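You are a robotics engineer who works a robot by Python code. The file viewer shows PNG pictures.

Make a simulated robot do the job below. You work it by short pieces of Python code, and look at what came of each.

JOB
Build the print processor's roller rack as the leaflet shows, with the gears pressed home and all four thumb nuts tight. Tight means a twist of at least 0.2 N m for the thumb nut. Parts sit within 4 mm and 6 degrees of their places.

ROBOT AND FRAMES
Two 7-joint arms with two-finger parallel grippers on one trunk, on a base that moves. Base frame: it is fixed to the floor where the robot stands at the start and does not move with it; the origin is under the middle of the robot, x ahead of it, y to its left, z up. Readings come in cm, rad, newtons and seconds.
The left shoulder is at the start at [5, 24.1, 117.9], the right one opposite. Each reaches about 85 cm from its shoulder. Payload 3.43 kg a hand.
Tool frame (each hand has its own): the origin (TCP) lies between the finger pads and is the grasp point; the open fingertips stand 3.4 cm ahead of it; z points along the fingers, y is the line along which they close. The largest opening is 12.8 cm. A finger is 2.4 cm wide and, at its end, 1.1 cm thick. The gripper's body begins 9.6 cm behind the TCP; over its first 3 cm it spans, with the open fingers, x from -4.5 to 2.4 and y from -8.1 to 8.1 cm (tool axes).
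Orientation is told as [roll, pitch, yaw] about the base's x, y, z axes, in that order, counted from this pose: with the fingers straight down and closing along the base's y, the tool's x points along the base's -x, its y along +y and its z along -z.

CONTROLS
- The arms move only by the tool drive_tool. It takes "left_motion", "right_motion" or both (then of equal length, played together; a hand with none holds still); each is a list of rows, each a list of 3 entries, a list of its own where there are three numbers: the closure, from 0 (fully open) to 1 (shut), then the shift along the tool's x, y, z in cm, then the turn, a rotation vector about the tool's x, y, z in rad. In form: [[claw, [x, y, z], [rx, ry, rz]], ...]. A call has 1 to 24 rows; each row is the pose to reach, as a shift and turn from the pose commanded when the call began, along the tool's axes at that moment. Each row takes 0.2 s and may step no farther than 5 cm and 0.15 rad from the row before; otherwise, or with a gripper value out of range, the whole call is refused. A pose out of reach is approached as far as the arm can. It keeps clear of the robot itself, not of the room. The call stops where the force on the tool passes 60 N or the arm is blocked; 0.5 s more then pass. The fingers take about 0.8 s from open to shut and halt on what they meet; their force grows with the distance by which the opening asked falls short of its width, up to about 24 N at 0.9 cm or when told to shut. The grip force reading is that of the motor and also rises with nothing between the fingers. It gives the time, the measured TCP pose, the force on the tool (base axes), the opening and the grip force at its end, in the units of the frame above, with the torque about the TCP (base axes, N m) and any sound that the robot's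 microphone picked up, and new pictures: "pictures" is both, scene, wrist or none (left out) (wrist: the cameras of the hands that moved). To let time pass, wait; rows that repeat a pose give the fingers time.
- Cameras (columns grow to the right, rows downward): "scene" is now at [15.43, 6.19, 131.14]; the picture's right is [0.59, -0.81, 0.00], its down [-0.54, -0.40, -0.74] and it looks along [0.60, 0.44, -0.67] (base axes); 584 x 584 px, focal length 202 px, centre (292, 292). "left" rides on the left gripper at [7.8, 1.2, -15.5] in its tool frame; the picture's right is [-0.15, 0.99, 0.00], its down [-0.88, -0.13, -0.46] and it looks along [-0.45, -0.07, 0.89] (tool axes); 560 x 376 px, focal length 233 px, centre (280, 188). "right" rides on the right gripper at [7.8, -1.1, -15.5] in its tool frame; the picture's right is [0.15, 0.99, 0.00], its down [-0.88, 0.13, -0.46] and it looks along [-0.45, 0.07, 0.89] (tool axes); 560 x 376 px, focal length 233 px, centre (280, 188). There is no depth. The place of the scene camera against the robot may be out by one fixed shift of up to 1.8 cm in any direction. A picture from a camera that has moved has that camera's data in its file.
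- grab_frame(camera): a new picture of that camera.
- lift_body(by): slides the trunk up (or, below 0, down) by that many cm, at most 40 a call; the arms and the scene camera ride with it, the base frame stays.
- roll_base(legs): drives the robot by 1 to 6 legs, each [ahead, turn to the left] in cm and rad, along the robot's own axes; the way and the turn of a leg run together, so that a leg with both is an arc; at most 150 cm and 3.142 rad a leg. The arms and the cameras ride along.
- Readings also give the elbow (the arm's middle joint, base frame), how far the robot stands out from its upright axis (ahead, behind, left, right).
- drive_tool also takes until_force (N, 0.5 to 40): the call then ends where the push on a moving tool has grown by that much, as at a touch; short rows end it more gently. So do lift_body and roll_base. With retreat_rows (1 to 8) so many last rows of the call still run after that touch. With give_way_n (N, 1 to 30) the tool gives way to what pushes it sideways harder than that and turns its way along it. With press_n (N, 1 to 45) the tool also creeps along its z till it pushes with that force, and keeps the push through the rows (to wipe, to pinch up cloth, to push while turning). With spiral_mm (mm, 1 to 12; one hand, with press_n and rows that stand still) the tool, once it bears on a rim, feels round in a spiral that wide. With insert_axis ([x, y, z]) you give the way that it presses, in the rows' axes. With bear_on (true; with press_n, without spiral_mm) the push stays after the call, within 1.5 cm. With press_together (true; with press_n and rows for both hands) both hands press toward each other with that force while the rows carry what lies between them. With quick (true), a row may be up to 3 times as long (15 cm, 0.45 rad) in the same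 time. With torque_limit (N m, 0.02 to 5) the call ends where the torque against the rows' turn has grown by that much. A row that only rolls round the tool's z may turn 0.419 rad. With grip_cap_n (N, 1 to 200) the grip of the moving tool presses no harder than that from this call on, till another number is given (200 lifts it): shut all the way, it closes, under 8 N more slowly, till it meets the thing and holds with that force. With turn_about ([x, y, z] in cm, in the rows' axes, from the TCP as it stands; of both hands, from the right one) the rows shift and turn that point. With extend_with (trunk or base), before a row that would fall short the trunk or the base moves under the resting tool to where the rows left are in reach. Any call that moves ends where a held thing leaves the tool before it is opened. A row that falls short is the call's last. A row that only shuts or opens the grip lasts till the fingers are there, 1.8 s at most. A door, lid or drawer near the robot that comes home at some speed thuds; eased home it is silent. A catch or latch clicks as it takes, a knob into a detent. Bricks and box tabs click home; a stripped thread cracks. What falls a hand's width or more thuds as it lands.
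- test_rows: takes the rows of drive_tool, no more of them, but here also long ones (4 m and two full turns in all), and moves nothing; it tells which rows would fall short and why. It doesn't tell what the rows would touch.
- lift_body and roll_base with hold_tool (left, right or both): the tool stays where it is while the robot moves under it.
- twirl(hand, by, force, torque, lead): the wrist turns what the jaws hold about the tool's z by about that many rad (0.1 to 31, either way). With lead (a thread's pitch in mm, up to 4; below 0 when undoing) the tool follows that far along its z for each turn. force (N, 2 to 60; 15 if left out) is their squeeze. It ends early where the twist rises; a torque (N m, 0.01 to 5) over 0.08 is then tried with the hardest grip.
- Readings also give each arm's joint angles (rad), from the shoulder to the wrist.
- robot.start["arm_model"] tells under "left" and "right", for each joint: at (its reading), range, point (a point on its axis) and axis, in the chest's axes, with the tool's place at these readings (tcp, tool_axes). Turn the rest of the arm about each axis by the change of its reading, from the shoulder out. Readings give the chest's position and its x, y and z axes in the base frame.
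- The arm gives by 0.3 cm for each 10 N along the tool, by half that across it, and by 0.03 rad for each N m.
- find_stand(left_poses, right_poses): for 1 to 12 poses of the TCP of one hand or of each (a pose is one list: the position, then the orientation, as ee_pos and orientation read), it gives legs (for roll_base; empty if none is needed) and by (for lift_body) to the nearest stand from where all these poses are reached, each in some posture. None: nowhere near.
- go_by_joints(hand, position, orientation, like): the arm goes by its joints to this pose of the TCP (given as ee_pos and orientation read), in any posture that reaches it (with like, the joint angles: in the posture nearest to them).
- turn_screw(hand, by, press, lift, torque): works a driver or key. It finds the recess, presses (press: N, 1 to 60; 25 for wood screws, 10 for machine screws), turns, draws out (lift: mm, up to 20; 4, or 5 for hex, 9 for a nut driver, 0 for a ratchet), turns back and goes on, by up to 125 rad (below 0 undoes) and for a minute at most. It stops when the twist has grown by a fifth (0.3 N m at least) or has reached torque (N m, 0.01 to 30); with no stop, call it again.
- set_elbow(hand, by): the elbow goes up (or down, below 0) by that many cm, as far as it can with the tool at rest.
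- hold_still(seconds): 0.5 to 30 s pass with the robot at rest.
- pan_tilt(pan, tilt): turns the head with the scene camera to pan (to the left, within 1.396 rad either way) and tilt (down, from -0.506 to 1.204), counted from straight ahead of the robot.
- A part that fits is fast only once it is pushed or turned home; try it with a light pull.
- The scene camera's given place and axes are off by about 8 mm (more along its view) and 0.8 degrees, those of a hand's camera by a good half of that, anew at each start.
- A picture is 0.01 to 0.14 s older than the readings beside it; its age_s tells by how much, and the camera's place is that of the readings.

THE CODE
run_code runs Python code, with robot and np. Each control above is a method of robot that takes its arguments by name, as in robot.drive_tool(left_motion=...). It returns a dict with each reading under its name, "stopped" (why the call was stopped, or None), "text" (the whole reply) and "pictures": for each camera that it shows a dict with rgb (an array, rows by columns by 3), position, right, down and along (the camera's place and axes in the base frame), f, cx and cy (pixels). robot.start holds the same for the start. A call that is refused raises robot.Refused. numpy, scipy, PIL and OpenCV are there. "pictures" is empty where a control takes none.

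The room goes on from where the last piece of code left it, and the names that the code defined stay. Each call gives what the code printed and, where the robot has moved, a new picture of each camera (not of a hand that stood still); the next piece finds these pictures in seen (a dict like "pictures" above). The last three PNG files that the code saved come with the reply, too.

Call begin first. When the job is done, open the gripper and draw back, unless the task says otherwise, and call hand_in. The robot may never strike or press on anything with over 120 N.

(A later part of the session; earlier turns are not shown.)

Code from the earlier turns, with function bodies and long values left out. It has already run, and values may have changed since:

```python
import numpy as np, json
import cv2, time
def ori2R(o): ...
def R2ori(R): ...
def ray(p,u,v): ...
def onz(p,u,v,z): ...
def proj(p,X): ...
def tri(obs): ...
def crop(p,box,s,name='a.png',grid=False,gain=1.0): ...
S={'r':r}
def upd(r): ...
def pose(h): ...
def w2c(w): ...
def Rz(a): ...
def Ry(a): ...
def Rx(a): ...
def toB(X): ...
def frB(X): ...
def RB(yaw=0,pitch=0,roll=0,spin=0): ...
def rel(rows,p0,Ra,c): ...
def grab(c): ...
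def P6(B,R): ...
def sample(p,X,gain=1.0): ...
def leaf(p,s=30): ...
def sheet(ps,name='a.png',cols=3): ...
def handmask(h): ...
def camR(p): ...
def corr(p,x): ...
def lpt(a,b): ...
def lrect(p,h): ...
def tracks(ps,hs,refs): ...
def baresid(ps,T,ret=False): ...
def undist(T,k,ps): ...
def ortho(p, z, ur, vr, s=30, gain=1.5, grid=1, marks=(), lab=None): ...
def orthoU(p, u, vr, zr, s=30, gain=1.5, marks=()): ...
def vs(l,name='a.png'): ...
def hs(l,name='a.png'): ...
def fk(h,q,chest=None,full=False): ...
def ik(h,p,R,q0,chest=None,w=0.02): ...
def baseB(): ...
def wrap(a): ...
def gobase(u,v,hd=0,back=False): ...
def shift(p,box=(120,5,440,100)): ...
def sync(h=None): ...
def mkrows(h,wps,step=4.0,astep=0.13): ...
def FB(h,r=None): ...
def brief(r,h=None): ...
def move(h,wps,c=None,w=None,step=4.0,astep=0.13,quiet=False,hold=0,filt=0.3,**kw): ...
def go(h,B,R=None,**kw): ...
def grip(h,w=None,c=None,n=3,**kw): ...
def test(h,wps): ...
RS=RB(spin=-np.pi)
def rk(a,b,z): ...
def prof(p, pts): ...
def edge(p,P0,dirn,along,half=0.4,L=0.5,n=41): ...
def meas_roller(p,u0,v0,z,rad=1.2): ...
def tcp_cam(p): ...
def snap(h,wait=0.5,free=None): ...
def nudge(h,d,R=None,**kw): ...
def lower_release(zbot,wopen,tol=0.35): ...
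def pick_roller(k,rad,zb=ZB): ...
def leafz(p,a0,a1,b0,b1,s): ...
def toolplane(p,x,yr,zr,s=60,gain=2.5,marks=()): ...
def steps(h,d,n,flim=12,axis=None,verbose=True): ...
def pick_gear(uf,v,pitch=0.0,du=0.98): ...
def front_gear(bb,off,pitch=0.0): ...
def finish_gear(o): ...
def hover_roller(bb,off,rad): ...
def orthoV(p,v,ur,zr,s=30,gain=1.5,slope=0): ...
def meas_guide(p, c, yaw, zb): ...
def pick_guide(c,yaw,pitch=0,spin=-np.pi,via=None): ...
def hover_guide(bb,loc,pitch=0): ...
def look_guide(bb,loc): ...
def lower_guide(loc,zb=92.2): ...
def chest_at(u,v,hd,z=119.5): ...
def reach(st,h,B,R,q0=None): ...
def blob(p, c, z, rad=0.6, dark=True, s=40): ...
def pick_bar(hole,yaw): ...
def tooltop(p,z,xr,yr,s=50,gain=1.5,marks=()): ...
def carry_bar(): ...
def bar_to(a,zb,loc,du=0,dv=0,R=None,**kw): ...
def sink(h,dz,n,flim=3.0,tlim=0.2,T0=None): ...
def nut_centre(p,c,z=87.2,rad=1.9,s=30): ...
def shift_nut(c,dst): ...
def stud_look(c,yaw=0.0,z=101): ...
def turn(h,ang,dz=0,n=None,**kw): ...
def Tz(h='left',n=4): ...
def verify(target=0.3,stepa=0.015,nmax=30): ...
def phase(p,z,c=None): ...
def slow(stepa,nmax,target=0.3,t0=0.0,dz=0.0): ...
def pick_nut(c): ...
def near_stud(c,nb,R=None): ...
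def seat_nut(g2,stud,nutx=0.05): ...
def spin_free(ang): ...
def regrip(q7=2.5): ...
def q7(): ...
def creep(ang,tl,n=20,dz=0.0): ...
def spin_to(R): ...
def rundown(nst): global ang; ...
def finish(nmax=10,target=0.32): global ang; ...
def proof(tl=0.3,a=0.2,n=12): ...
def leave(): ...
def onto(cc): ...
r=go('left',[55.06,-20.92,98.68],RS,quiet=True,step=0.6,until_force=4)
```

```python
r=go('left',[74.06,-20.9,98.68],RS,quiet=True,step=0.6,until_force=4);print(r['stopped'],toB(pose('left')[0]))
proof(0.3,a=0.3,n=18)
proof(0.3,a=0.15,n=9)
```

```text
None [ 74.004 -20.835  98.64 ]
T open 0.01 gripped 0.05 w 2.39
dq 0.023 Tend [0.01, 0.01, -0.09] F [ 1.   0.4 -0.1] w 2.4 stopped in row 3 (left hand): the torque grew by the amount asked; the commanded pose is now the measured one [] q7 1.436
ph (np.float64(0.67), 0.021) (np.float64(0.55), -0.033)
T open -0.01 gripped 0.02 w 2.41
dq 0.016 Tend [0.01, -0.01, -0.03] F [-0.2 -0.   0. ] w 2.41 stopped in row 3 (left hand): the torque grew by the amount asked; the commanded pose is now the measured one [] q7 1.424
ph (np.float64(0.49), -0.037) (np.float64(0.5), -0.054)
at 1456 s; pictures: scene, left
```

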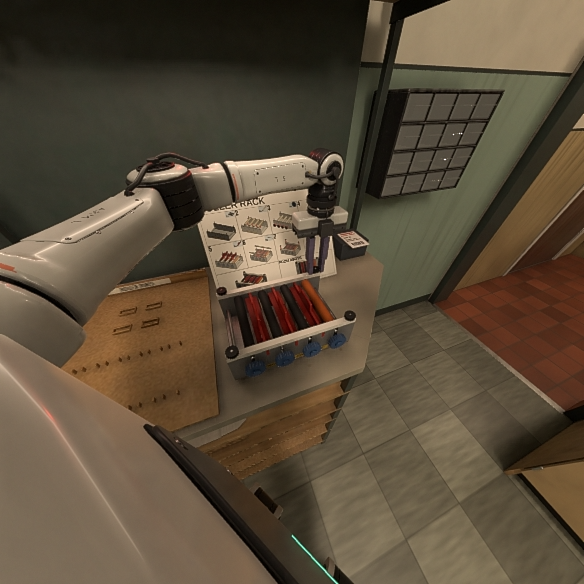

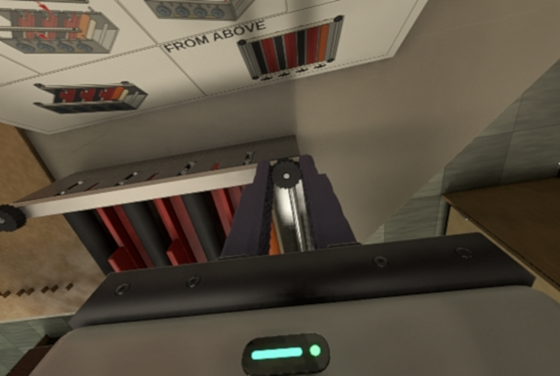

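```python
leave()
go('left',[72,-16,108],RS,quiet=True,w=12.5)
gl=snap('left')
go('left',[57,-7.35,114],RS,quiet=True)
gt=snap('left');print(toB(gt['tcp']),S['r']['left_joint angles'])
from PIL import Image
A=ortho(gt,94.5,(49,79),(-25,10),26,1.3)
B_=cv2.resize(np.ascontiguousarray(gl['rgb'][0:150,60:420]),None,fx=3,fy=3,interpolation=cv2.INTER_CUBIC)
Image.fromarray(A).save('a.png');Image.fromarray(B_).save('b.png')
```

```text
[ 56.99   -7.34  114.077] [1.962, 0.86, -1.459, 1.939, -1.173, 1.848, 2.108]
at 1462 s; pictures: scene, left, a.png, b.png
```

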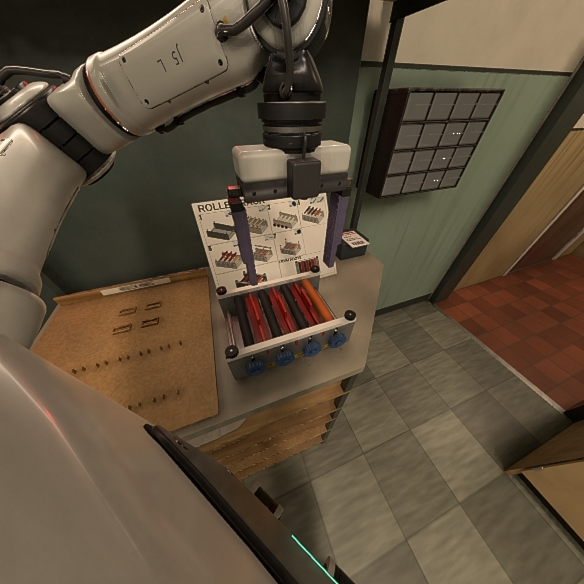

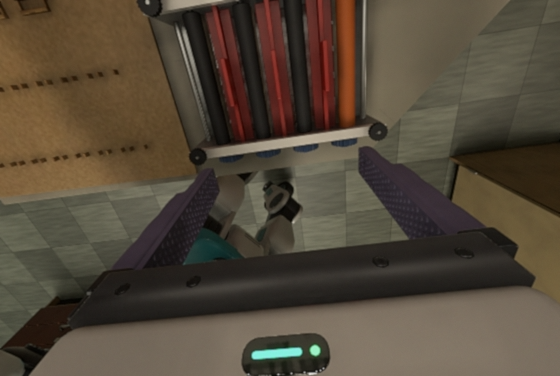

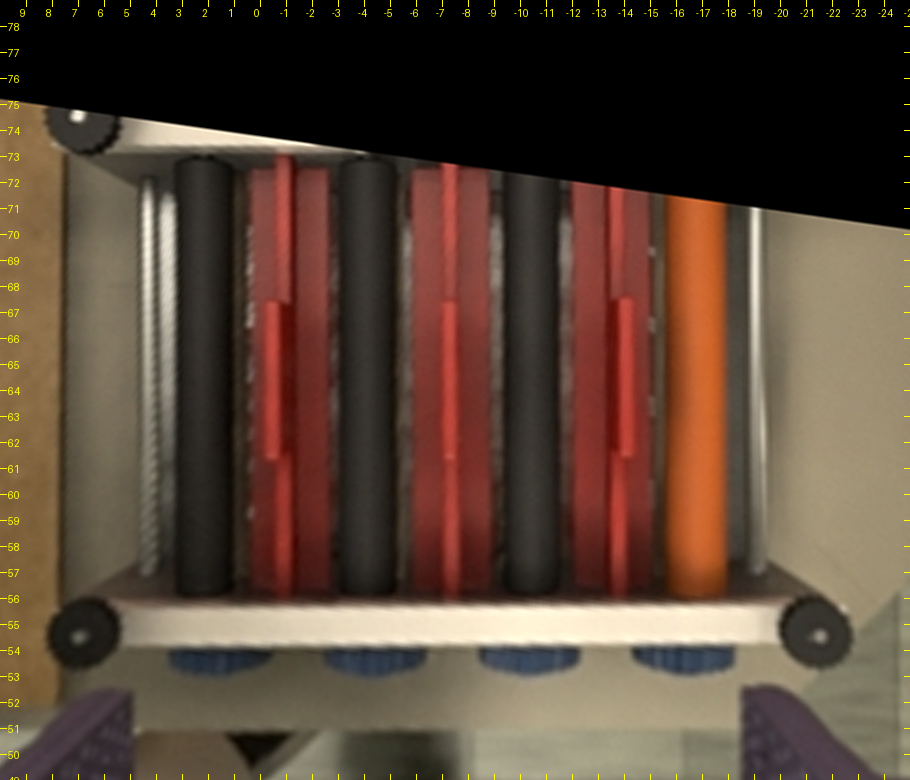

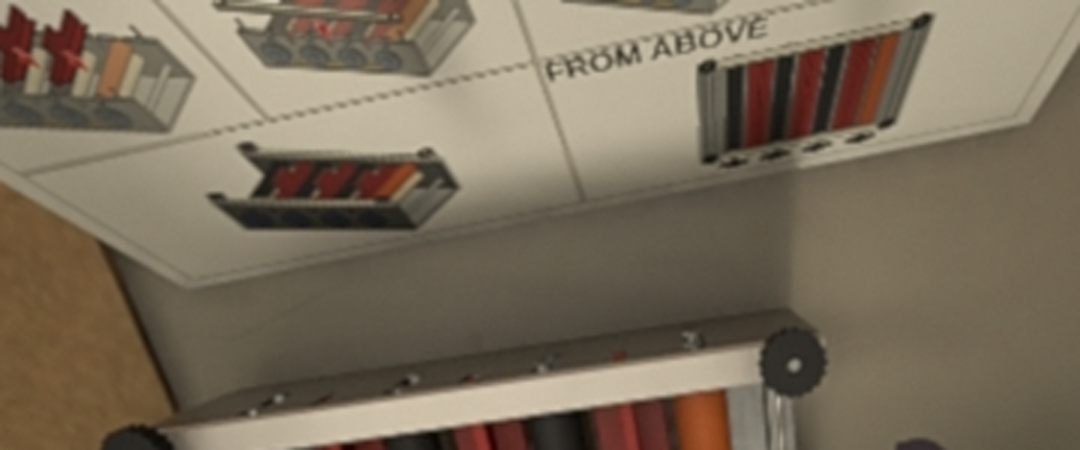

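```python
wps=[(frB([66,0,114]),RS),(frB([74,24,113]),RS)]
if test('left',wps) is True: move('left',wps,c=0.0,quiet=True)
r=upd(robot.pan_tilt(pan=0.5,tilt=0.9));p=r['pictures']['scene']
print(toB(pose('left')[0]),toB(pose('right')[0]),r['left_gripper_width'],r['right_gripper_width'],FB('left').round(1))
im=cv2.resize(np.ascontiguousarray(p['rgb'][140:360,160:400]),None,fx=4,fy=4,interpolation=cv2.INTER_CUBIC)
Image.fromarray(im).save('a.png')
```

```text
left hand would fall short: row 2 (row 2: joint 1, 6 at its end (1 is at the shoulder); short by 13.8 cm and 0.0 rad; another posture of the arm reaches the last pose; with extend_with the robot looks for a place from which the rows are in reach)
[ 56.999  -7.393 114.14 ] [ 11.958 -26.822 109.98 ] 12.5 12.81 [ 0.3 -0.2  0.1]
at 1463 s; pictures: scene, a.png
```

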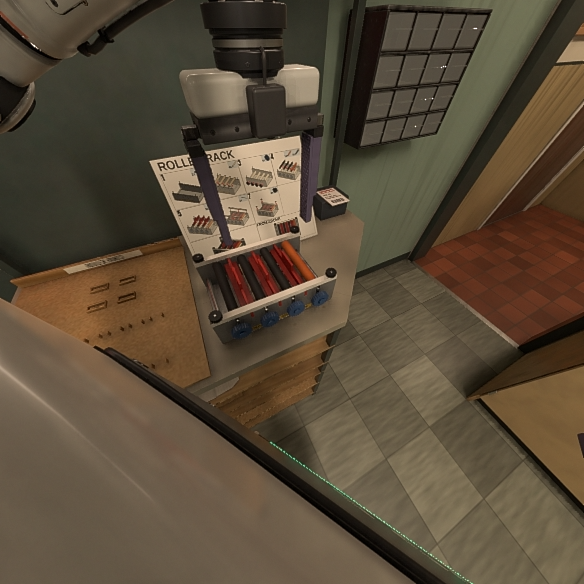

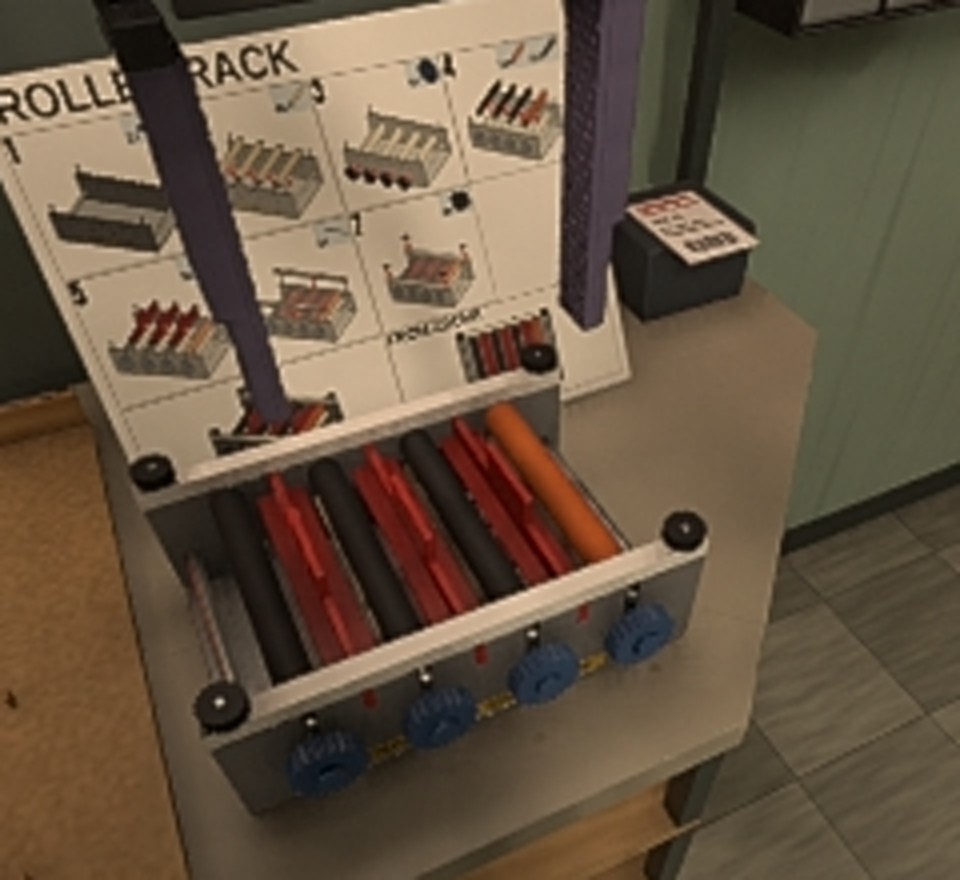

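```python
wps=[(frB([48,-20,115]),RS),(frB([40,-27,115]),RS)]
ok=test('left',wps);print(ok)
if ok is True: move('left',wps,c=0.0,quiet=True)
r=upd(robot.pan_tilt(pan=0.6,tilt=0.8))
print(toB(pose('left')[0]),toB(pose('right')[0]),r['left_gripper_width'],r['right_gripper_width'],FB('left').round(1),r['stopped'])
```

```text
True
[ 40.058 -27.109 115.18 ] [ 11.958 -26.822 109.97 ] 12.78 12.81 [0.3 0.1 0.9] None
at 1466 s; pictures: scene, left
```

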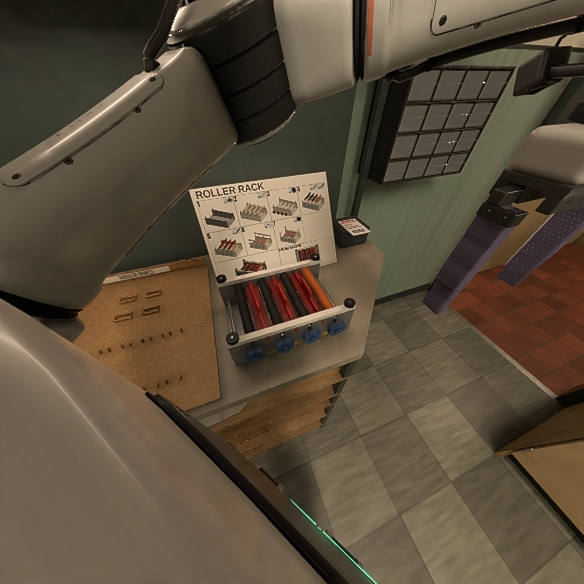

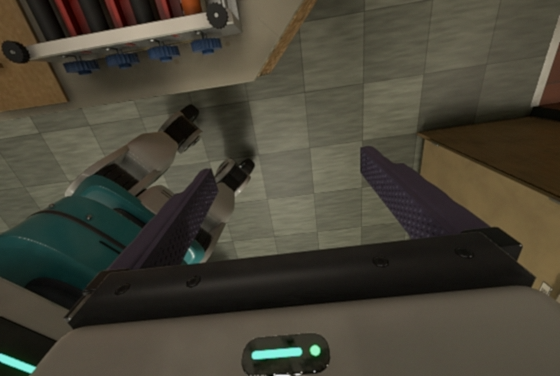

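Request:
hand_in()

```text
Handed in.
```

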